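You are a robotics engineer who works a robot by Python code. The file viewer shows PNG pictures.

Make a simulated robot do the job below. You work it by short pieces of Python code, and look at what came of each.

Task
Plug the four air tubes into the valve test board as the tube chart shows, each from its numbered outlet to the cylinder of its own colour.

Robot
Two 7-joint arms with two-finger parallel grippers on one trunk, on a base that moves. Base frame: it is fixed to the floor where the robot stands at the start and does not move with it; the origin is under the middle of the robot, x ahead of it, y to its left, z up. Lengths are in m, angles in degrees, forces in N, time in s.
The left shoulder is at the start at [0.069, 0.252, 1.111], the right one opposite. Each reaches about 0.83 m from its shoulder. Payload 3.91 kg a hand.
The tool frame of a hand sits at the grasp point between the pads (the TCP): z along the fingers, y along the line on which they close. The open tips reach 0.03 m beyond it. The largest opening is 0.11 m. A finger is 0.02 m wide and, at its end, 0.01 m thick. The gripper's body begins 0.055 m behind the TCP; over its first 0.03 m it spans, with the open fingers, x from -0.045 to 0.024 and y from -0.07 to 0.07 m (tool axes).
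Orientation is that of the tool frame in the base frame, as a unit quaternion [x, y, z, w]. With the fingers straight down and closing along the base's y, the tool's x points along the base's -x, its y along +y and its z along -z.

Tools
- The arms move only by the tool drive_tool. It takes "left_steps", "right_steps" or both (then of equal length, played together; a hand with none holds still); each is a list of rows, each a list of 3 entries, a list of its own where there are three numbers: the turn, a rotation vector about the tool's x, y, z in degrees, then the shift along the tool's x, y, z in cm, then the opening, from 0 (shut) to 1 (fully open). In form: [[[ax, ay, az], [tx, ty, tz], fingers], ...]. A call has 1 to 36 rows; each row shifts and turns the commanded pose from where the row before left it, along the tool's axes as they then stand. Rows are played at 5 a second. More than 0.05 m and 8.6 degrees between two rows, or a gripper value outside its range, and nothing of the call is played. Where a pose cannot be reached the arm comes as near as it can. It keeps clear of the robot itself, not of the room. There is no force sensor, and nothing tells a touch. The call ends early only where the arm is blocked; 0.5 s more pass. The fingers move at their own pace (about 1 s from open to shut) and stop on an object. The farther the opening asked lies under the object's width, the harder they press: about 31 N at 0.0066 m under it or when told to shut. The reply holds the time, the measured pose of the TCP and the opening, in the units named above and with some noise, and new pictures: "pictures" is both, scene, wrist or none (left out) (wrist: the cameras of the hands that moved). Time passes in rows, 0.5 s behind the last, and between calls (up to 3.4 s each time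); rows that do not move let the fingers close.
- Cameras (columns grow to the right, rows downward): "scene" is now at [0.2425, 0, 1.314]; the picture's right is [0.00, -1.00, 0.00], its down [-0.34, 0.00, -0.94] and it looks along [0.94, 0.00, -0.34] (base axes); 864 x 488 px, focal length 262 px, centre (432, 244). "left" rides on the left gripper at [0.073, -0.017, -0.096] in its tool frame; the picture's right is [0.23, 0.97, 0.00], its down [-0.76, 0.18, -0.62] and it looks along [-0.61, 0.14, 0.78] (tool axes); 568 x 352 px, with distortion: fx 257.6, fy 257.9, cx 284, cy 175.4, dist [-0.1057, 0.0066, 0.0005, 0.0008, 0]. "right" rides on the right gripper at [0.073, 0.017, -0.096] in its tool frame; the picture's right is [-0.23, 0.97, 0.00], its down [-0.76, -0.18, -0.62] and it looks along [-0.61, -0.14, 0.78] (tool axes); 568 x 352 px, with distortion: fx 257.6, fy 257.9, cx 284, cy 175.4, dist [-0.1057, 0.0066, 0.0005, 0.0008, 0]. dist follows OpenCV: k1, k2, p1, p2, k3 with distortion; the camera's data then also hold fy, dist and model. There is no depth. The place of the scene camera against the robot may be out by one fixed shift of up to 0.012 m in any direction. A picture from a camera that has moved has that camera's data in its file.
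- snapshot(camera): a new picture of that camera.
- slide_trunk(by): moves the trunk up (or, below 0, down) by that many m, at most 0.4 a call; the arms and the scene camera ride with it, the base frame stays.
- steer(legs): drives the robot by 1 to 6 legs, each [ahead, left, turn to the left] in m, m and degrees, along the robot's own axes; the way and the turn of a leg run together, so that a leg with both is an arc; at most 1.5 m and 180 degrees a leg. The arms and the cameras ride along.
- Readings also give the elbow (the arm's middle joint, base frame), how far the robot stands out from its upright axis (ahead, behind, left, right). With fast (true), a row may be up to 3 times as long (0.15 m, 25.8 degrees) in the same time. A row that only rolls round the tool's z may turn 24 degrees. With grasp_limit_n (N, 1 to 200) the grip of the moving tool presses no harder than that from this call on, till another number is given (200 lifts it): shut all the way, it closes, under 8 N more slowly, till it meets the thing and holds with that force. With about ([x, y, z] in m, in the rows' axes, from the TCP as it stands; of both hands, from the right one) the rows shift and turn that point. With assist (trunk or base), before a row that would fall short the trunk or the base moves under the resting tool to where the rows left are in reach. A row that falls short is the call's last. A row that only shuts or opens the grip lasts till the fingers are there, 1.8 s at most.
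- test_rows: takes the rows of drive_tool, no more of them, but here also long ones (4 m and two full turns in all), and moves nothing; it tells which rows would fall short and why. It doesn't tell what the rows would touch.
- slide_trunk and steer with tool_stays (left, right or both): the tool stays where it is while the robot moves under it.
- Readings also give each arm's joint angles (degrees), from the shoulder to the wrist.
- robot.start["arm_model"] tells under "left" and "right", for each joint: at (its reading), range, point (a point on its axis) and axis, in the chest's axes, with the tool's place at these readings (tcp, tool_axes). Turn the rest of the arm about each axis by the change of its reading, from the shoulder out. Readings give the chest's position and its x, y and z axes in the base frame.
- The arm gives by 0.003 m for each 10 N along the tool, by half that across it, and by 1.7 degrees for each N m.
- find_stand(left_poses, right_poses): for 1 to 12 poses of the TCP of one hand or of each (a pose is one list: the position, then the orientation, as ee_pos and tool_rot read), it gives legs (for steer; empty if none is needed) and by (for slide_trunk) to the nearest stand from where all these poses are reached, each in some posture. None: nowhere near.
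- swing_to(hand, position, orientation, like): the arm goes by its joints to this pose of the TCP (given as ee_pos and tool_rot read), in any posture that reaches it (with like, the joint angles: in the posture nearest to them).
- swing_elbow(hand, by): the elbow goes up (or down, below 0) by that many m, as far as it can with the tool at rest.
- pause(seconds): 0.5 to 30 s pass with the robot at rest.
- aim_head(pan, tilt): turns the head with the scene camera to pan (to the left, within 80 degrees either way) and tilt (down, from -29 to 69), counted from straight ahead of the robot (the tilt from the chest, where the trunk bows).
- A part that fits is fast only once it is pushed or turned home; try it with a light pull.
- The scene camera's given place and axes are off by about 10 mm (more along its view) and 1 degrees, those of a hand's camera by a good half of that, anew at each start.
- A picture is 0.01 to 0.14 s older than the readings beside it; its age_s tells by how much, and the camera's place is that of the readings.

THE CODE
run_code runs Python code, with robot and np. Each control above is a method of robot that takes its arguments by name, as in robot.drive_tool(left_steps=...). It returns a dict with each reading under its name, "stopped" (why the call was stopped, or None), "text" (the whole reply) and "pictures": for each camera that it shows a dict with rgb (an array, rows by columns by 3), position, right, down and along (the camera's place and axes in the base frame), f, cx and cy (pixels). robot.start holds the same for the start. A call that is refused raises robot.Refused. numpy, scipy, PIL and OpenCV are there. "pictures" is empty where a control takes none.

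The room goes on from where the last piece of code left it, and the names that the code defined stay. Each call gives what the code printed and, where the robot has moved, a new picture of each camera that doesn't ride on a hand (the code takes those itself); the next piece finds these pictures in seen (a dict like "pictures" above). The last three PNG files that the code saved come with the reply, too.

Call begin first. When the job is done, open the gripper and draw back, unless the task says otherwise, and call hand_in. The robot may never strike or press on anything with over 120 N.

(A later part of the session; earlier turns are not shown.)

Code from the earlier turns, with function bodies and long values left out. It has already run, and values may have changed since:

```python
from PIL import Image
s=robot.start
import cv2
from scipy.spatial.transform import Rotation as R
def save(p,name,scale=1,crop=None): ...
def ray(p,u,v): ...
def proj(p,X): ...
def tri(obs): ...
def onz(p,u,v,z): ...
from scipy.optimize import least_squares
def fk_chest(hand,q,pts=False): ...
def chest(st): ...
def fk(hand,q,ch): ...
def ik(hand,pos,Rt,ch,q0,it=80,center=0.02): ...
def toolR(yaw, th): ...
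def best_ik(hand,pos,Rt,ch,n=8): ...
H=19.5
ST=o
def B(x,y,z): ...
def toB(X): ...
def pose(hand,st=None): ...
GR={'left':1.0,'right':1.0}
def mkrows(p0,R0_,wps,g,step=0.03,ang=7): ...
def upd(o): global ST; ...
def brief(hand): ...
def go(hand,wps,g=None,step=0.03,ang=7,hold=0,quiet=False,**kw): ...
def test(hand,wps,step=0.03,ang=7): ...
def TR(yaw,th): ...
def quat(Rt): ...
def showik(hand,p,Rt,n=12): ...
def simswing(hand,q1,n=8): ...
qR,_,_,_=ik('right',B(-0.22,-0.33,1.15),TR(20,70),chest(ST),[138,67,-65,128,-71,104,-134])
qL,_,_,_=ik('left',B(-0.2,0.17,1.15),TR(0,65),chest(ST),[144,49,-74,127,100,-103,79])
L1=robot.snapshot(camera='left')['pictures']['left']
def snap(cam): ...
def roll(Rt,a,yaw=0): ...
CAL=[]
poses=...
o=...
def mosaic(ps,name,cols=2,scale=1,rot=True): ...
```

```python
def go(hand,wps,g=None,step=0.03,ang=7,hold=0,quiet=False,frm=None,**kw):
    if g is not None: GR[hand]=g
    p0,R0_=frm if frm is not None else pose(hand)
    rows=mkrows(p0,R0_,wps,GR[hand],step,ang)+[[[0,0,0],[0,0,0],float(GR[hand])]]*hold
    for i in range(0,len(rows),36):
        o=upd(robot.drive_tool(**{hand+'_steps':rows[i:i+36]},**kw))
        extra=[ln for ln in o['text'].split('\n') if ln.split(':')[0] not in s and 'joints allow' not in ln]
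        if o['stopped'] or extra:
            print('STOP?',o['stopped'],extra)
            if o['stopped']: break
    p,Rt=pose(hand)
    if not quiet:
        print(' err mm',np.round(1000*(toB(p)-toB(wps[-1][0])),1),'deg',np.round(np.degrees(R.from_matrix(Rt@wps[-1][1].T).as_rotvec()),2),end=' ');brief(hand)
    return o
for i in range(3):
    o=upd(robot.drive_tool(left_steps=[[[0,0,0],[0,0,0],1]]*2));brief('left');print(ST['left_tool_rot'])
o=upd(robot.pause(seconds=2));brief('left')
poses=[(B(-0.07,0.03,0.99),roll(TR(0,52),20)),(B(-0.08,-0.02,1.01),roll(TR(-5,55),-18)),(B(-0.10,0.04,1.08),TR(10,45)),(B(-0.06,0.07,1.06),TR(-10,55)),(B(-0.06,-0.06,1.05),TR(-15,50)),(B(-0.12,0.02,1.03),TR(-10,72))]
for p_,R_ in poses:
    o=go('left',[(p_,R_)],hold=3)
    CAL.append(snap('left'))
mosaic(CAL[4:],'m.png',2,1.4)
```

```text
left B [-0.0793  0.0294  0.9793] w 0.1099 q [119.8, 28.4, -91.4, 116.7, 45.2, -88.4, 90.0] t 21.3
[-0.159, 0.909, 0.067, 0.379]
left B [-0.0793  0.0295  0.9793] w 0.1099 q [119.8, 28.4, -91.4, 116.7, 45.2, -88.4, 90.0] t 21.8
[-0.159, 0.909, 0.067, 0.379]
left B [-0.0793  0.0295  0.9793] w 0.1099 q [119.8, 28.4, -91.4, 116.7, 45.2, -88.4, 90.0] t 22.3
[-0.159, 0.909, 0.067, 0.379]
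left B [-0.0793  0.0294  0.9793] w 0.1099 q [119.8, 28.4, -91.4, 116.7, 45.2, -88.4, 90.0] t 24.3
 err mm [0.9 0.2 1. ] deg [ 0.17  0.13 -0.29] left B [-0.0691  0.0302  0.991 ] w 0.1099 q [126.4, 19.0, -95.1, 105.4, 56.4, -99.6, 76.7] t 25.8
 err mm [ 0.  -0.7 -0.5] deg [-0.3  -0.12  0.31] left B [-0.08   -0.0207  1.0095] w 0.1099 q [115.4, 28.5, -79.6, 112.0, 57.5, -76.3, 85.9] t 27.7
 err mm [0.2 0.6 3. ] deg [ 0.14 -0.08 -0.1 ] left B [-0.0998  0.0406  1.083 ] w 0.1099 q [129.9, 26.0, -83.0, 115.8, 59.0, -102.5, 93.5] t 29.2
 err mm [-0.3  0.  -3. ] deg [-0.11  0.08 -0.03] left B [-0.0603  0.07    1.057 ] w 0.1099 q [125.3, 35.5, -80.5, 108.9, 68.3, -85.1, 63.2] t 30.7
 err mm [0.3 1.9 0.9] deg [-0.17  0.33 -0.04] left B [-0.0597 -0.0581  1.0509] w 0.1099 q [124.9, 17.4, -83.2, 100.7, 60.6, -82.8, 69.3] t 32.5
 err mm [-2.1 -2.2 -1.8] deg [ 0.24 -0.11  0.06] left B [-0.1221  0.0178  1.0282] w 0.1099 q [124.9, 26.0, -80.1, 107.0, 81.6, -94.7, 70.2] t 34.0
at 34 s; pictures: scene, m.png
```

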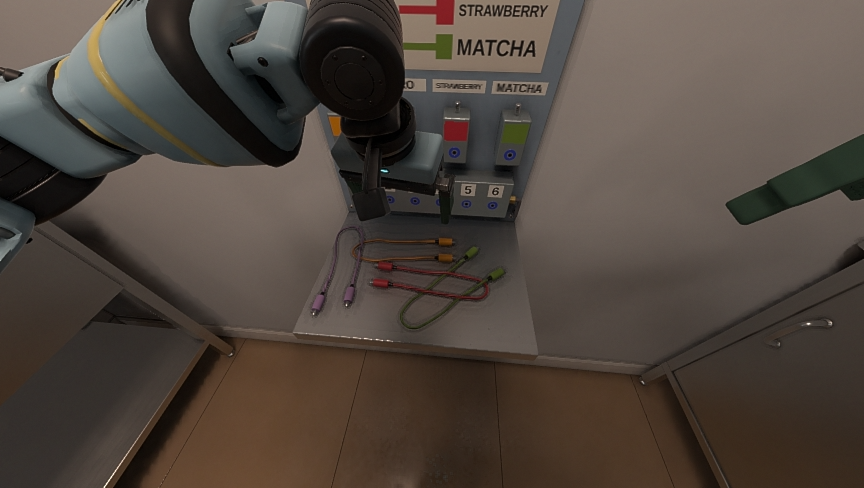

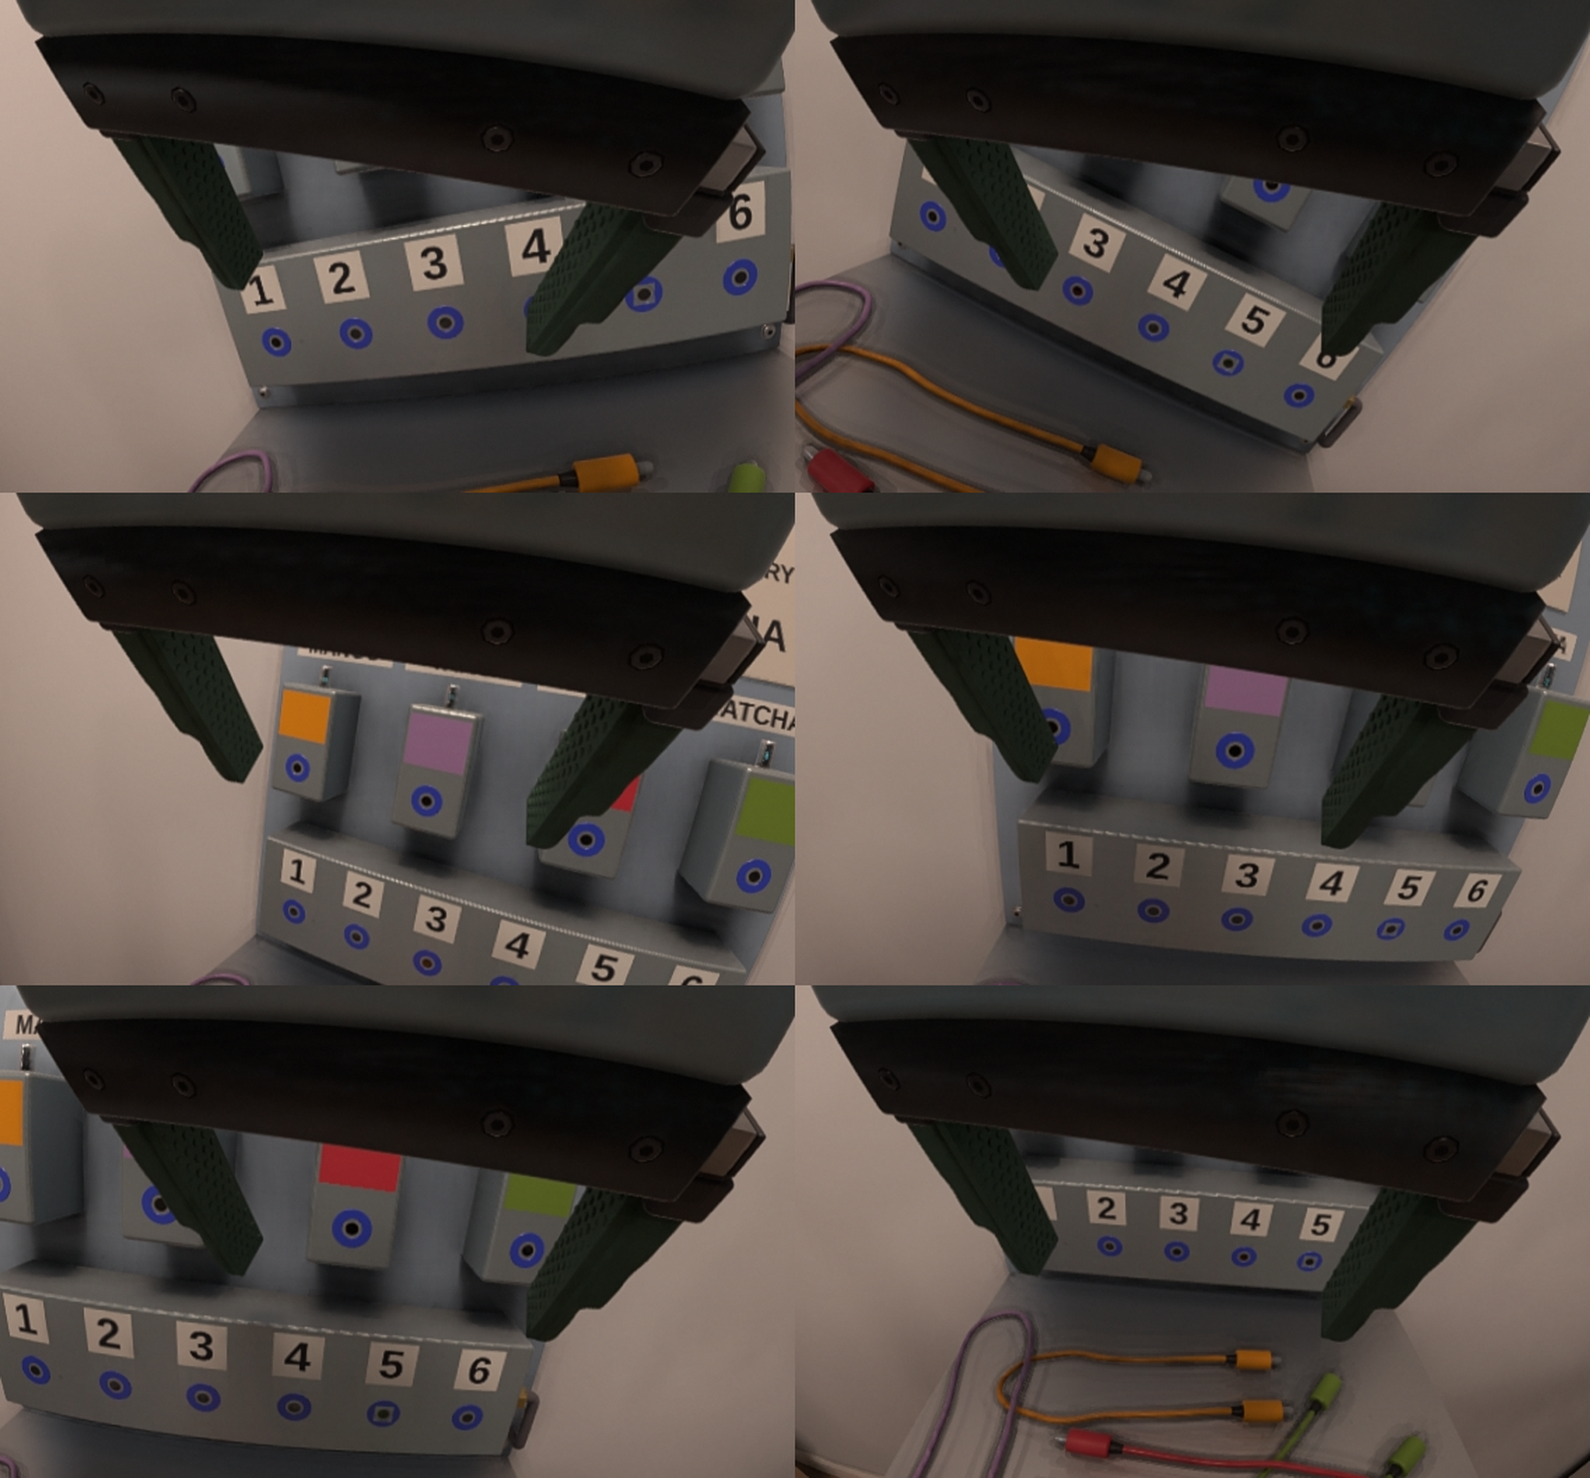

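```python
from scipy import ndimage as ndi
def undist(p,uv):
    uv=np.asarray(uv,float).reshape(-1,1,2)
    if p.get('dist') is None: return (uv[:,0]-[p['cx'],p['cy']])/p['f']
    K=np.array([[p['f'],0,p['cx']],[0,p['fy'],p['cy']],[0,0,1]])
    return cv2.undistortPointsIter(uv,K,np.array(p['dist'],float),None,None,(3,50,1e-9))[:,0]
def rings(p,minA=40):
    im=p['rgb'].astype(float);bl=(im[...,2]-(im[...,0]+im[...,1])/2)/(im.sum(2)/3+15)
    m=ndi.binary_fill_holes(bl>0.38);lab,n=ndi.label(m);out=[]
    bb=im[...,2]-(im[...,0]+im[...,1])/2
    for i in range(1,n+1):
        ys,xs=np.nonzero(lab==i)
        if len(xs)<minA or xs.min()<3 or ys.min()<3 or xs.max()>im.shape[1]-4 or ys.max()>im.shape[0]-4: continue
        c=np.array([xs.mean(),ys.mean()]);cov=np.cov(np.stack([xs,ys]));w,V=np.linalg.eigh(cov);A=V@np.diag(2*np.sqrt(w))@V.T
        pts=[]
        for a in np.linspace(0,2*np.pi,32,endpoint=False):
            d=A@[np.cos(a),np.sin(a)];t=np.linspace(0.7,1.45,40);P=c+t[:,None]*d
            v=ndi.map_coordinates(bb,[P[:,1],P[:,0]],order=1);hi=v[:14].max();lo=v[-6:].mean();th=(hi+lo)/2
            k=np.nonzero(v>th)[0]
            if len(k)==0 or k[-1]>=39: continue
            k=k[-1];f=(v[k]-th)/(v[k]-v[k+1]);pts.append(P[k]+f*(P[k+1]-P[k]))
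        if len(pts)<28: continue
        pts=np.array(pts);(ex,ey),(a,b),an=cv2.fitEllipse(pts.astype(np.float32))
        Q=(pts-[ex,ey])@R.from_euler('z',an,degrees=True).as_matrix()[:2,:2]/[a/2,b/2];res=np.abs(np.linalg.norm(Q,axis=1)-1).max()*(a+b)/4
        hole=(bl[lab==i]<=0.38).mean()
        if res<0.8 and hole>0.08: out.append(dict(c=np.array([ex,ey]),pts=pts,r=(a+b)/4,res=res))
    return out
PORT={**{f'o{i+1}':B(-0.003,0.131-0.0524*i,0.935) for i in range(6)},**{f'c{i+1}':B(-0.003,0.14-0.0925*i,1.043) for i in range(4)}}
for p in CAL:
    p['rings']=rings(p)
    for r_ in p['rings']:
        d={k:np.linalg.norm(proj(p,X)[0]-r_['c']) for k,X in PORT.items()};k=min(d,key=d.get);r_['id']=k;r_['d']=d[k]
    print([(r_['id'],round(r_['d']),round(r_['res'],1)) for r_ in p['rings']])
```

```text
[('o6', 5, np.float64(0.1)), ('o5', 4, np.float64(0.2)), ('o4', 3, np.float64(0.2)), ('o3', 3, np.float64(0.1)), ('o2', 3, np.float64(0.1)), ('o1', 4, np.float64(0.1)), ('c4', 5, np.float64(0.1)), ('c2', 4, np.float64(0.1)), ('c1', 4, np.float64(0.1))]
[('o6', 8, np.float64(0.2)), ('o5', 7, np.float64(0.2)), ('o4', 5, np.float64(0.2)), ('o3', 3, np.float64(0.2)), ('o2', 2, np.float64(0.2)), ('o1', 2, np.float64(0.1)), ('c1', 4, np.float64(0.2))]
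[('o1', 5, np.float64(0.2)), ('o2', 2, np.float64(0.2)), ('o3', 1, np.float64(0.2)), ('o4', 2, np.float64(0.1))]
[('o6', 8, np.float64(0.2)), ('o5', 7, np.float64(0.3)), ('o4', 5, np.float64(0.2)), ('o3', 4, np.float64(0.1)), ('o2', 4, np.float64(0.1))]
[('o1', 2, np.float64(0.3)), ('o2', 2, np.float64(0.1)), ('o3', 2, np.float64(0.2)), ('o6', 6, np.float64(0.1))]
[('o6', 8, np.float64(0.1)), ('o5', 7, np.float64(0.2)), ('o4', 6, np.float64(0.1)), ('o3', 6, np.float64(0.1)), ('o1', 6, np.float64(0.1))]
[('o3', 4, np.float64(0.1)), ('o2', 5, np.float64(0.1)), ('o1', 5, np.float64(0.1)), ('c4', 7, np.float64(0.3)), ('c3', 7, np.float64(0.2)), ('c2', 6, np.float64(0.1)), ('c1', 5, np.float64(0.2))]
[('o6', 6, np.float64(0.1)), ('o5', 5, np.float64(0.2)), ('o4', 4, np.float64(0.1)), ('o3', 4, np.float64(0.1)), ('o2', 5, np.float64(0.1)), ('o1', 6, np.float64(0.2)), ('c4', 5, np.float64(0.1)), ('c2', 6, np.float64(0.2))]
[('o6', 9, np.float64(0.1)), ('o4', 7, np.float64(0.2)), ('o3', 6, np.float64(0.1)), ('o2', 6, np.float64(0.2)), ('o1', 6, np.float64(0.2)), ('c4', 8, np.float64(0.2)), ('c3', 8, np.float64(0.1))]
[('o5', 4, np.float64(0.2)), ('o4', 3, np.float64(0.1)), ('o3', 2, np.float64(0.1)), ('o2', 1, np.float64(0.1))]
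at 34 s; pictures: none, as the robot has not moved
```

```python
def camR(p): 
    M=np.stack([p['right'],p['down'],p['along']],1);return R.from_matrix(M).as_matrix()
def corr(p,x):
    q=dict(p);M=camR(p);q['position']=np.array(p['position'])+M@x[:3];M=M@R.from_rotvec(x[3:6]).as_matrix()
    q['right'],q['down'],q['along']=M.T;return q
keys=list(PORT)
def ringres(q,r_,X,nrm,rad):
    if 'un' not in r_: r_['un']=undist(q,r_['pts'])
    D=np.c_[r_['un'],np.ones(len(r_['un']))]@np.stack([q['right'],q['down'],q['along']])
    t=((X-q['position'])@nrm)/(D@nrm);P=q['position']+t[:,None]*D
    return (np.linalg.norm(P-X,axis=1)-rad)*q['f']/t.mean()
def resid(x,views):
    out=[];yaw=x[6];nrm=np.array([np.cos(yaw),np.sin(yaw),0])
    for p in views:
        q=corr(p,x[:6])
        for r_ in p['rings']:
            i=keys.index(r_['id']);out.append(ringres(q,r_,x[8+3*i:11+3*i],nrm,x[7])/4)
    return np.concatenate(out+[x[:3]/0.01*0.3,x[3:6]/0.02*0.3])
x0=np.r_[np.zeros(6),np.radians(H),0.01,np.concatenate([PORT[k] for k in keys])]
sol=least_squares(resid,x0,args=(CAL,),x_scale=0.01);x=sol.x
print('rms px',4*np.sqrt(np.mean(sol.fun**2)),'t mm',x[:3]*1000,'rot deg',np.degrees(x[3:6]),'yaw',np.degrees(x[6]),'rad',x[7])
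cov=np.linalg.inv(sol.jac.T@sol.jac)*0.2**2;print(np.sqrt(np.diag(cov))[:11]*1000)
for i,k in enumerate(keys): print(k,toB(x[8+3*i:11+3*i]))
for p in CAL:
    q=corr(p,x[:6]);print([tuple(np.round(proj(q,x[8+3*keys.index(r_['id']):][:3])[0]-r_['c'],1).tolist()) for r_ in p['rings']])
```

```text
rms px 0.6862502101464512 t mm [-4.7615  3.0826  3.8875] rot deg [ 0.6419 -0.2177 -0.0021] yaw 19.118584071049842 rad 0.009477634152461426
[0.1635 0.249  0.1118 0.6841 0.5844 0.3706 4.0243 0.0154 0.1793 0.1867 0.2053]
o1 [-0.0056  0.1213  0.9357]
o2 [-0.005   0.0716  0.9354]
o3 [-0.0046  0.0216  0.9352]
o4 [-0.0046 -0.0282  0.9353]
o5 [-0.0048 -0.0779  0.9356]
o6 [-0.0042 -0.128   0.9352]
c1 [-0.0069  0.1303  1.0413]
c2 [-0.0034  0.0415  1.0402]
c3 [-0.0018 -0.0488  1.0395]
c4 [-0.0038 -0.1384  1.0402]
[(0.7, 0.2), (0.7, 0.4), (0.5, 0.4), (0.3, 0.3), (0.2, 0.4), (-0.1, 0.3), (0.5, 0.2), (0.2, 0.3), (-0.4, 0.4)]
[(-0.8, -1.4), (-0.5, -1.3), (-0.5, -1.6), (-0.5, -1.7), (-0.3, -1.8), (-0.3, -1.8), (0.2, -0.5)]
[(-0.2, -0.0), (0.1, 0.0), (0.0, 0.1), (-0.1, 0.2)]
[(-1.2, -0.3), (-1.2, 0.2), (-1.3, -0.1), (-1.4, -0.0), (-1.4, 0.2)]
[(1.1, 0.4), (1.3, 0.2), (1.1, 0.1), (0.1, 0.1)]
[(0.4, 0.3), (0.5, 0.6), (0.5, 0.4), (0.2, 0.3), (0.0, 0.2)]
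[(0.4, -0.7), (0.5, -0.5), (0.4, -0.4), (-0.7, -0.8), (0.3, -0.6), (0.0, -0.2), (0.4, 0.2)]
[(0.4, -0.4), (0.3, -0.3), (0.2, -0.4), (0.0, -0.3), (-0.1, -0.3), (-0.6, -0.4), (0.2, -0.5), (-0.0, -0.4)]
[(0.4, 0.2), (0.5, 0.5), (0.1, 0.5), (0.3, 0.6), (0.2, 0.5), (-0.1, 0.8), (-0.2, 0.4)]
[(0.2, -0.3), (0.1, -0.4), (0.1, -0.4), (0.2, -0.4)]
at 34 s; pictures: none, as the robot has not moved
```

```python
for p in CAL:
    tp,tR=p['tcp'];print(tR.T@(p['position']-tp),np.degrees(R.from_matrix(tR.T@camR(p)).as_rotvec()),p['age_s'])
for i in range(3):
    p=snap('left');print([np.round(r_['c'],2).tolist() for r_ in rings(p)],p['position'],p['along'])
print([np.round(r_['c'],2).tolist() for r_ in CAL[-1]['rings']])
def board(b):
    # b: origin(3), yaw, pitch o, pitch c, dz, dx, dy
    yaw=b[3];nn=np.array([np.cos(yaw),np.sin(yaw),0]);ll=np.array([-nn[1],nn[0],0]);P={}
    for i in range(6): P[f'o{i+1}']=b[:3]+ll*b[4]*(2.5-i)
    for i in range(4): P[f'c{i+1}']=b[:3]+ll*(b[5]*(1.5-i)+b[8])+np.array([0,0,b[6]])+nn*b[7]
    return P,nn
def resid2(x,views,sp=0.0007,sr=0.002):
    P,nn=board(x[7:16]);out=[]
    for j,p in enumerate(views):
        d=x[16+6*j:22+6*j];q=corr(corr(p,x[:6]),d)
        for r_ in p['rings']: out.append(ringres(q,r_,P[r_['id']],nn,x[6])/4/0.1)
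        out.append(d/np.r_[[sp]*3,[sr]*3])
    return np.concatenate(out+[x[:3]/0.006,x[3:6]/0.012])
x0=np.r_[x[:6],0.0095,B(-0.005,-0.003,0.935),np.radians(19.2),0.05,0.09,0.105,0,0,np.zeros(6*len(CAL))]
sol=least_squares(resid2,x0,args=(CAL,),x_scale=0.01);x2=sol.x
print('rms',np.sqrt(np.mean(sol.fun**2))*0.4,'t',x2[:3]*1000,'r',np.degrees(x2[3:6]),'rad',x2[6],'board',toB(x2[7:10]),np.degrees(x2[10]),x2[11:16])
print(np.sqrt(np.diag(np.linalg.inv(sol.jac.T@sol.jac)))[:16]*1000)
print(np.round(x2[16:].reshape(-1,6)*[1000,1000,1000,57.3,57.3,57.3],2))
```

```text
[ 0.0722 -0.0167 -0.0948] [-32.3794 -25.9462  73.7041] 0.042
[ 0.0717 -0.0176 -0.0956] [-32.5122 -25.8631  73.7521] 0.02
[ 0.0717 -0.0182 -0.0951] [-32.5469 -25.6357  73.7361] 0.049
[ 0.0727 -0.0162 -0.0956] [-32.4895 -25.7841  73.6622] 0.043
[ 0.0722 -0.0177 -0.0952] [-32.3863 -25.6244  73.8781] 0.028
[ 0.0724 -0.017  -0.0966] [-32.4674 -25.6807  73.8639] 0.023
[ 0.0718 -0.0178 -0.0944] [-32.5003 -25.5676  73.8266] 0.052
[ 0.0717 -0.0164 -0.096 ] [-32.343  -25.8398  73.8699] 0.047
[ 0.0724 -0.0172 -0.0945] [-32.4029 -25.7391  73.7684] 0.025
[ 0.0711 -0.0172 -0.0963] [-32.5154 -25.774   73.7799] 0.037
[[199.81, 154.08], [246.7, 157.61], [294.65, 161.36], [342.61, 165.19]] [0.5187 0.1106 1.0975] [ 0.7849  0.2782 -0.5537]
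[[199.82, 154.1], [246.69, 157.62], [294.64, 161.38], [342.59, 165.18]] [0.5187 0.1106 1.0975] [ 0.7849  0.2782 -0.5537]
[[199.82, 154.09], [246.71, 157.63], [294.64, 161.34], [342.6, 165.19]] [0.5187 0.1106 1.0975] [ 0.7849  0.2782 -0.5537]
[[199.81, 154.09], [246.7, 157.63], [294.66, 161.36], [342.59, 165.17]]
rms 0.15118358983141 t [-4.1435  1.3308  4.3181] r [-0.2356 -0.276  -0.1201] rad 0.009453775830679707 board [-0.0021 -0.0029  0.9362] 19.930750844929566 [ 0.0501  0.0902  0.1052 -0.0013  0.    ]
[1.0705 1.2169 1.1117 1.9347 3.091  1.0773 0.0393 1.1524 1.0151 1.3892 3.2066 0.2026 0.367  0.4301 0.2602 0.0461]
[[ 0.17 -0.79  0.32 -0.07  0.   -0.1 ]
 [-0.4  -0.68 -0.27  0.11  0.01  0.08]
 [ 0.56  0.22 -0.39  0.02  0.08  0.19]
 [-1.4   0.04  0.93 -0.01 -0.04 -0.  ]
 [ 0.41  0.57  0.38  0.03  0.16 -0.17]
 [ 0.34  0.71  0.56  0.01 -0.24  0.04]
 [ 0.55 -0.28 -1.18  0.05 -0.07 -0.2 ]
 [-0.26 -0.14 -0.05 -0.04  0.08  0.06]
 [ 0.08  0.93 -0.32 -0.06 -0.01  0.12]
 [-0.1  -0.57  0.07 -0.04  0.03 -0.03]]
at 34 s; pictures: none, as the robot has not moved
```

```python
def T(p,Rm): M=np.eye(4);M[:3,:3]=Rm;M[:3,3]=p;return M
mounts=[np.linalg.inv(T(*p['tcp']))@T(p['position'],camR(p)) for p in CAL]
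M0=T(np.mean([m[:3,3] for m in mounts],0),R.from_matrix([m[:3,:3] for m in mounts]).mean().as_matrix());print(M0)
def withT(p,Tc):
    q=dict(p);q['position']=Tc[:3,3];q['right'],q['down'],q['along']=Tc[:3,:3].T;return q
allposes=[(B(-0.13,0.06,1.06),TR(0,57)),(B(-0.10,-0.03,1.02),TR(-20,50)),(B(-0.09,0.10,1.0),TR(-30,55)),(B(-0.08,0.03,0.98),TR(0,45))]+poses
def cmds(c0):
    out=[c0]
    for k in range(1,10): out.append(out[-1]@np.linalg.inv(T(*CAL[k-1]['tcp']))@T(*allposes[k]))
    return out
def dT(d): return T(d[:3],R.from_rotvec(d[3:6]).as_matrix())
def fitsrc(getT,ne=0):
    def f(x):
        P,nn=board(x[7:16]);out=[];Ts=getT(x[16:])
        for p,Tc in zip(CAL,Ts):
            q=corr(withT(p,Tc),x[:6])
            for r_ in p['rings']: out.append(ringres(q,r_,P[r_['id']],nn,x[6]))
        return np.concatenate(out+[x[:3]/0.006,x[3:6]/0.012,x[16:]/0.002])
    so=least_squares(f,np.r_[x2[:16],np.zeros(ne)],x_scale=0.01);x=so.x
    print('rms',np.sqrt(np.mean(so.fun**2)),'t',x[:3]*1000,'r',np.degrees(x[3:6]),toB(x[7:10]),np.degrees(x[10]),x[11:16],x[16:]);return x
xa=fitsrc(lambda e:[T(p['position'],camR(p)) for p in CAL])
xb=fitsrc(lambda e:[T(*p['tcp'])@M0 for p in CAL])
xc=fitsrc(lambda e:[c@M0 for c in cmds(T(*CAL[0]['tcp'])@dT(e))],6)
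cs=cmds(T(*CAL[0]['tcp']))
for c,p in zip(cs,CAL): print(1000*(toB(p['tcp'][0])-toB(c[:3,3])),1000*(toB(p['position'])-toB((c@M0)[:3,3])))
```

```text
[[ 0.2271 -0.7624 -0.606   0.072 ]
 [ 0.9739  0.1777  0.1414 -0.0172]
 [-0.0002 -0.6223  0.7828 -0.0954]
 [ 0.      0.      0.      1.    ]]
rms 0.7073229101800212 t [-4.5023  3.3724  3.9793] r [ 0.6945 -0.2879 -0.0582] [-0.0048 -0.0034  0.9355] 19.688073951353935 [ 0.0499  0.09    0.1051  0.0005 -0.0001] []
rms 0.6258703312415959 t [-4.3431  3.8053  3.8062] r [ 0.3162 -0.4177 -0.0961] [-0.0039 -0.0036  0.9373] 19.69153917027395 [0.0499 0.0902 0.1053 0.     0.    ] []
rms 0.7730505533916855 t [-4.7319  0.0952  3.1197] r [ 0.1428 -0.5375 -0.1113] [-0.0042 -0.006   0.9348] 19.567832673620718 [ 0.0502  0.0909  0.1045 -0.0003 -0.0003] [ 0.      0.     -0.      0.0019 -0.0035 -0.0013]
[0. 0. 0.] [ 0.1443  0.5346 -0.6111]
[ 1.966   1.8073 -0.8   ] [ 1.7396  0.7912 -0.8037]
[-0.3298  1.1681 -0.9132] [-0.3025  0.5801 -1.128 ]
[ 0.0671  0.3044 -1.2574] [-0.5747  0.9614 -1.9738]
[ 0.941   0.5743 -0.2253] [ 0.8032  0.3156 -0.9604]
[ 0.8267 -0.0855 -0.73  ] [-0.2985  0.1837 -0.5084]
[0.6249 0.901  1.8418] [1.5549 0.3086 0.8932]
[ 0.3994  0.927  -1.0834] [ 0.3259  1.7622 -0.8335]
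[0.9186 2.7882 0.5444] [ 1.2212  2.7812 -0.0947]
[-1.2926  0.3669 -1.5594] [-0.7067  0.2921 -0.4098]
at 34 s; pictures: none, as the robot has not moved
```

```python
MT={'left':M0@dT(np.r_[(xa[:6]+xb[:6]+x2[:6])/3])}
MN={'left':M0}
print(MT['left'])
def fix(p):
    # calibrated camera: mean of TCP reading and reported camera place
    h=p['cam'];T1=T(*p['tcp']);T2=T(p['position'],camR(p))@np.linalg.inv(MN[h])
    Tm=T((T1[:3,3]+T2[:3,3])/2,R.from_matrix([T1[:3,:3],T2[:3,:3]]).mean().as_matrix())
    q=withT(p,Tm@MT[h]);q['T']=Tm;return q
SV=[]
for p_,R_ in [(B(-0.12,-0.02,0.95),TR(-10,95)),(B(-0.10,0.0,0.91),TR(-30,85)),(B(-0.17,0.03,0.93),TR(0,95)),(B(-0.16,0.13,0.93),TR(0,100))]:
    o=go('left',[(p_,R_)],hold=3);SV.append(fix(snap('left')))
mosaic(SV,'m.png',2,1.5)
```

```text
[[ 0.2249 -0.7647 -0.6038  0.0664]
 [ 0.9744  0.1799  0.1351 -0.0203]
 [ 0.0053 -0.6187  0.7856 -0.094 ]
 [ 0.      0.      0.      1.    ]]
 err mm [ 1.1 -0.2  1.5] deg [ 0.2  -0.15  0.13] left B [-0.1189 -0.0202  0.9515] w 0.1099 q [116.5, 14.5, -83.3, 85.7, 91.9, -98.4, 61.8] t 35.5
 err mm [ 0.6  0.8 -0.3] deg [-0.45  0.09 -0.09] left B [-0.0994  0.0008  0.9097] w 0.1099 q [113.6, 20.6, -84.6, 92.5, 82.0, -89.7, 41.5] t 37.0
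 err mm [ 0.7 -0.3 -1.1] deg [ 0.16  0.03 -0.04] left B [-0.1693  0.0297  0.9289] w 0.1099 q [114.4, 25.9, -82.6, 103.9, 92.1, -97.3, 78.2] t 38.7
 err mm [-0.8  0.8  1.6] deg [-0.13 -0.13 -0.07] left B [-0.1608  0.1308  0.9316] w 0.1099 q [112.9, 40.0, -81.0, 104.8, 96.1, -100.3, 65.6] t 40.3
at 40 s; pictures: scene, m.png
```

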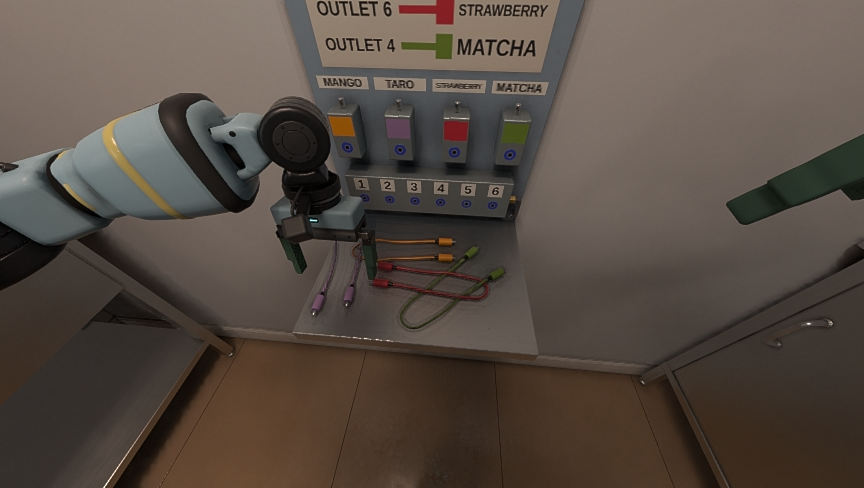

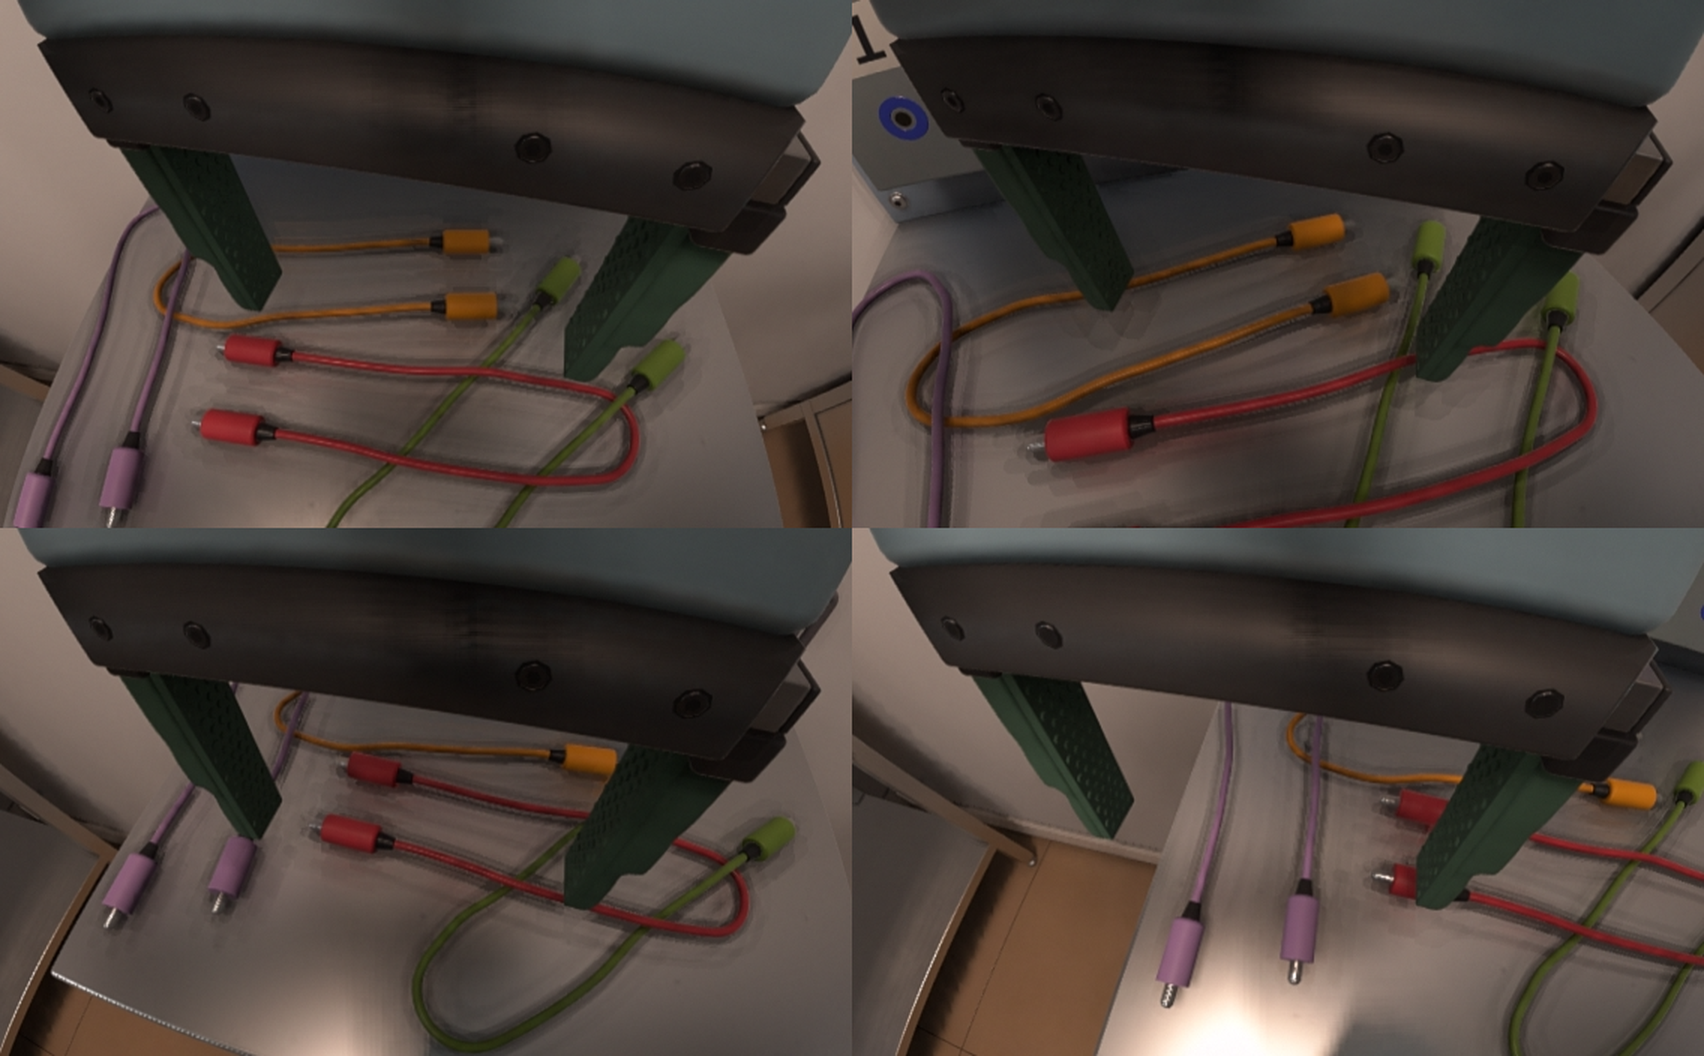

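```python
from scipy.spatial import ConvexHull
def circ(c,d,r,n=40):
    a=np.cross(d,[0.3,0.2,0.93]);a/=np.linalg.norm(a);b=np.cross(d,a);t=np.linspace(0,2*np.pi,n,endpoint=False)
    return c+r*(np.cos(t)[:,None]*a+np.sin(t)[:,None]*b)
def hull(p,c,d,L,r):
    P=proj(p,np.vstack([circ(c-d*L/2,d,r),circ(c+d*L/2,d,r)]));h=ConvexHull(P);return P[h.vertices],h.equations
def dirv(yaw,pit=0): 
    y=np.radians(yaw+H);t=np.radians(pit);return np.array([np.cos(y)*np.cos(t),np.sin(y)*np.cos(t),np.sin(t)])
def score(p,col):
    im=p['rgb'].astype(float);r,g,b=im[...,0],im[...,1],im[...,2];s_=r+g+b+20
    if col=='r': return (r-g-0.5*np.abs(g-b))/s_
    if col=='o': return (0.5*r+0.5*g-b)/s_
    if col=='g': return (g-b+0.3*np.minimum(r-g*0.55,0))/s_
    if col=='p': return (b-g+0.25*(r-g))/s_
def edges(p,col,c,d,L,r,w=4):
    V,_=hull(p,c,d,L,r);sc=score(p,col);V2=np.vstack([V,V[:1]]);seg=np.diff(V2,axis=0);ln=np.linalg.norm(seg,axis=1);cum=np.r_[0,np.cumsum(ln)];out=[]
    ref=CON[col]
    for t in np.arange(0,cum[-1],1.5):
        i=np.searchsorted(cum,t,'right')-1;P=V2[i]+seg[i]*(t-cum[i])/ln[i];nn=np.array([seg[i][1],-seg[i][0]])/ln[i]
        ts=np.arange(-w-2,w+2.01,0.25);Q=P+ts[:,None]*nn
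        if Q.min()<1 or Q[:,0].max()>sc.shape[1]-2 or Q[:,1].max()>sc.shape[0]-2: continue
        v=ndi.map_coordinates(sc,[Q[:,1],Q[:,0]],order=1);gr=v[:-12]-v[12:];k=np.argmax(gr)
        if gr[k]<ref or k==0 or k==len(gr)-1: continue
        th=(v[k]+v[k+12])/2;j=k+np.nonzero(v[k:k+13]<th)[0][0];f=(v[j-1]-th)/(v[j-1]-v[j]);out.append(Q[j-1]+f*(Q[j]-Q[j-1]))
    return np.array(out).reshape(-1,2)
CON={'r':0.12,'o':0.1,'g':0.08,'p':0.04}
def fitplug(views,col,c,yaw,L=0.03,r=0.009,free=(0,1,2,3,5,6),pit=0,ws=(7,4,2.5,2)):
    x=np.r_[c,yaw,pit,L,r];free=list(free);scl=np.array([.001,.001,.001,1,1,.001,.001])
    for w in ws:
        E=[edges(p,col,x[:3],dirv(x[3],x[4]),x[5],x[6],w) for p in views]
        def f(z):
            y=x.copy();y[free]+=z*scl[free];o=[]
            for p,e in zip(views,E):
                if len(e): eq=hull(p,y[:3],dirv(y[3],y[4]),y[5],y[6])[1];o.append((e@eq[:,:2].T+eq[:,2]).max(1))
            return np.concatenate(o+[z*0.02])
        so=least_squares(f,np.zeros(len(free)),loss='cauchy',f_scale=0.6 if w<4 else 2,diff_step=None);x[free]+=so.x*scl[free]
    return x,np.median(np.abs(so.fun)),E
def drawfit(p,x,E=None,half=45,z=6,tip=None):
    d=dirv(x[3],x[4]);V,_=hull(p,x[:3],d,x[5],x[6]);c=np.round(proj(p,x[:3])[0]).astype(int)
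    im=np.array(Image.fromarray(p['rgb']).crop((c[0]-half,c[1]-half,c[0]+half,c[1]+half)).resize((2*half*z,)*2,Image.BICUBIC))
    im=(255*(im/255.)**0.7).astype(np.uint8);tr=lambda P:((P-(c-half)+0.5)*z).astype(np.int32)
    cv2.polylines(im,[tr(V)],True,(0,255,255),1)
    if tip: cv2.polylines(im,[tr(hull(p,x[:3]+d*(x[5]+tip[0])/2,d,*tip)[0])],True,(255,255,0),1)
    if E is not None:
        for e in tr(E): cv2.circle(im,tuple(int(v) for v in e),1,(255,255,255),-1)
    return im[::-1,::-1]
def mpx(u,v,sc=1.5,cols=2):
    u/=sc;v/=sc;i=int(u//568)+cols*int(v//352);return i,567.5-u%568,351.5-v%352
def trim(views,*uv,sc=1.5):
    return tri([(views[i],a,b) for i,a,b in [mpx(u,v,sc) for u,v in uv]])
init={'p1':([(130,885),(1180,952)],180,[2,3]),'p2':([(120,478),(232,867),(1299,928)],180,[0,2,3]),'r1':([(250,350),(1087,434),(373,769)],88,[0,1,2]),'r2':([(229,428),(350,833)],88,[0,2]),
'o1':([(466,242),(1317,231)],-90,[0,1]),'o2':([(471,305),(1358,293),(1631,794)],-88,[0,1,3]),'g1':([(560,279),(1430,244)],-40,[0,1]),'g2':([(659,364),(770,838)],-53,[0,2])}
PL={};ims=[]
for k,(uv,yaw,vi) in init.items():
    X,e=trim(SV,*uv);vs=[SV[i] for i in vi]
    x,res,E=fitplug(vs,k[0],X,yaw);PL[k]=x;print(k,toB(X),toB(x[:3]),x[3:],round(res,2))
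    ims.append(drawfit(vs[-1],x,E[-1],40,5,(0.012,0.003)))
Image.fromarray(np.vstack([np.hstack(ims[:4]),np.hstack(ims[4:])])).save('m.png')
```

```text
p1 [-0.2037  0.1598  0.8657] [-0.203   0.1591  0.867 ] [181.2577   0.       0.0266   0.0068] 0.19
p2 [-0.183   0.1129  0.8675] [-0.1827  0.1123  0.8673] [184.7308   0.       0.026    0.0069] 0.21
r1 [-0.1166  0.0648  0.8691] [-0.1162  0.0646  0.8671] [86.3483  0.      0.0243  0.0068] 0.39
r2 [-0.1549  0.064   0.8698] [-0.1538  0.0644  0.8664] [87.8092  0.      0.0245  0.0067] 0.13
o1 [-0.0445 -0.0436  0.8698] [-0.0424 -0.0447  0.8672] [-87.6215   0.       0.0243   0.007 ] 0.33
o2 [-0.0866 -0.0459  0.8711] [-0.0856 -0.0463  0.8681] [-86.22     0.       0.025    0.0065] 0.37
g1 [-0.0671 -0.0957  0.869 ] [-0.0698 -0.0935  0.8684] [-38.9437   0.       0.0287   0.0066] 0.16
g2 [-0.114  -0.1414  0.8669] [-0.1139 -0.1416  0.8658] [-52.0749   0.       0.0252   0.0066] 0.11
at 40 s; pictures: m.png
```

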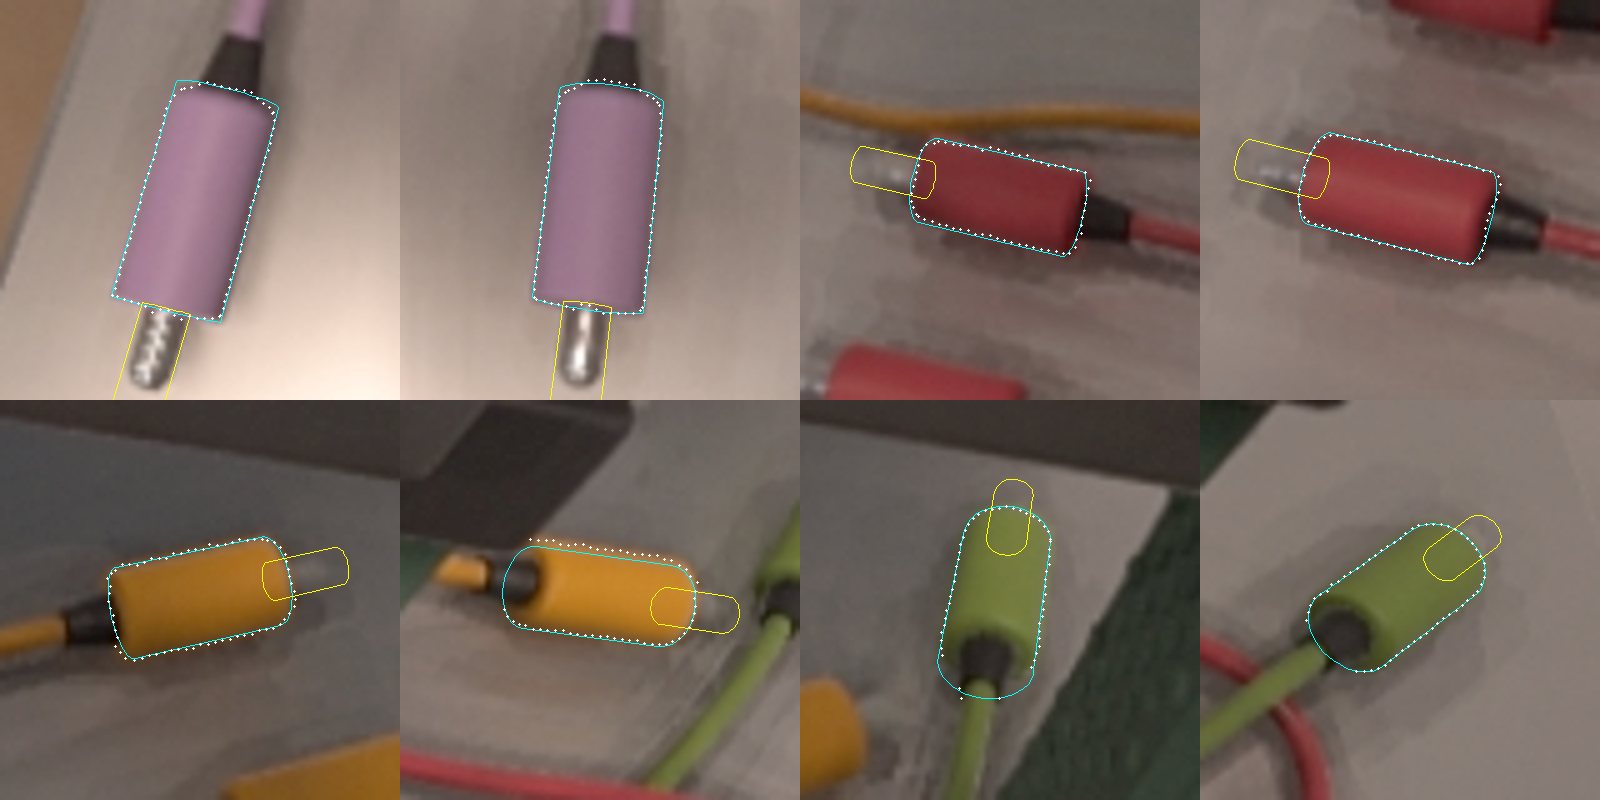

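```python
o=go('left',[(B(-0.16,0.15,1.02),TR(0,85)),(B(-0.16,0.24,1.08),TR(-10,70))])
rposes=[(B(-0.13,-0.14,1.06),TR(20,57)),(B(-0.08,-0.10,1.0),TR(30,50)),(B(-0.07,-0.10,1.04),roll(TR(45,50),0)),(B(-0.08,-0.06,1.0),roll(TR(20,55),20)),(B(-0.08,-0.08,1.03),roll(TR(15,50),-15)),(B(-0.10,-0.08,1.02),TR(25,72)),(B(-0.09,-0.09,1.08),TR(25,40)),(B(-0.07,-0.12,1.0),TR(55,55))]
_=test('right',rposes)
```

```text
err mm [ 3.7 -0.6 -1. ] deg [ 0.09  0.36 -0.27] left B [-0.1563  0.2394  1.079 ] w 0.1099 q [123.6, 62.2, -68.0, 120.2, 90.3, -98.4, 47.3] t 42.3
every row is in reach
at 42 s; pictures: scene
```

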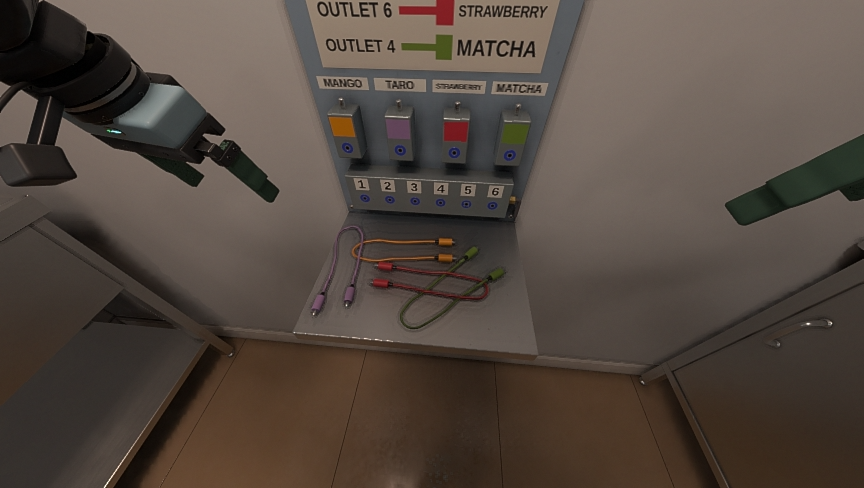

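```python
import itertools
def grip_pts(hand,w):
    P=[]
    for sy in(-1,1):
        for x_ in(-0.01,0.01):
            P+= [[x_,sy*(w/2+0.01),0.03],[x_,sy*w/2,0.03],[x_*1.3,sy*(w/2+0.02),-0.055]]
    P+=list(itertools.product((-0.045,0.024),(-0.07,0.07),(-0.055,-0.085)))
    P+=list(itertools.product((-0.05,0.035),(-0.06,0.06),(-0.13,)))
    cy=-0.017 if hand=='left' else 0.017
    P+=list(itertools.product((0.05,0.1),(cy-0.025,cy+0.025),(-0.075,-0.12)))
    return np.array(P,float)
def clear(hand,p,Rt,w=None):
    w=GR[hand]*0.11 if w is None else w
    Q=toB(p+grip_pts(hand,w)@Rt.T);return round(1000*(-0.004-Q[:,0].max())),round(1000*(Q[:,2].min()-0.860))
rposes=[(B(-0.13,-0.14,1.06),TR(20,57)),(B(-0.09,-0.10,1.0),TR(30,50)),(B(-0.11,-0.10,1.04),TR(45,50)),(B(-0.08,-0.06,1.0),roll(TR(20,55),20)),(B(-0.08,-0.08,1.03),roll(TR(15,50),-15)),(B(-0.10,-0.08,1.02),TR(25,72)),(B(-0.09,-0.09,1.08),TR(25,40)),(B(-0.11,-0.12,1.0),TR(55,55))]
cl=[clear('right',*a) for a in rposes];print(cl)
assert min(min(c) for c in cl)>25
CALR=[]
for a in rposes:
    o=go('right',[a],hold=3);CALR.append(snap('right'))
mosaic(CALR,'m.png',3,1)
```

```text
[(81, 169), (30, 111), (41, 151), (30, 92), (33, 125), (43, 128), (32, 192), (38, 110)]
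 err mm [-1.2 -0.8 -0.5] deg [-0.07  0.23  0.38] right B [-0.1312 -0.1408  1.0595] w 0.1098 q [132.8, 36.9, -86.5, 120.2, -103.7, 80.1, -114.7] t 44.7
 err mm [2.4 2.2 0.7] deg [-0.11 -0.26 -0.56] right B [-0.0876 -0.0978  1.0007] w 0.1098 q [124.0, 33.2, -90.5, 115.0, -118.6, 67.2, -121.0] t 46.0
 err mm [-1.2 -2.1  1.3] deg [ 0.33 -0.01  0.49] right B [-0.1112 -0.1021  1.0413] w 0.1098 q [126.4, 38.3, -86.3, 116.7, -104.6, 61.6, -141.4] t 47.3
 err mm [ 0.6 -1.  -0.8] deg [-0.32  0.14 -0.2 ] right B [-0.0794 -0.061   0.9992] w 0.1098 q [119.2, 30.8, -86.7, 111.5, -120.1, 59.8, -105.2] t 49.0
 err mm [1.3 1.8 1.7] deg [ 0.28 -0.2   0.13] right B [-0.0787 -0.0782  1.0317] w 0.1098 q [133.3, 18.2, -94.4, 105.6, -115.4, 87.0, -111.7] t 50.8
 err mm [-0.1 -0.9 -2.5] deg [-0.12  0.33 -0.27] right B [-0.1001 -0.0809  1.0175] w 0.1098 q [128.2, 21.9, -86.8, 99.1, -94.3, 84.4, -127.0] t 52.2
 err mm [0.6 0.6 0.4] deg [-0.09 -0.17  0.05] right B [-0.0894 -0.0894  1.0804] w 0.1098 q [128.9, 32.4, -85.7, 118.1, -122.8, 71.6, -113.0] t 53.9
 err mm [-0.7  0.7  0.5] deg [ 0.26 -0.21  0.11] right B [-0.1107 -0.1193  1.0005] w 0.1098 q [122.5, 40.5, -87.9, 113.8, -97.6, 59.7, -158.8] t 55.6
at 56 s; pictures: scene, m.png
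```

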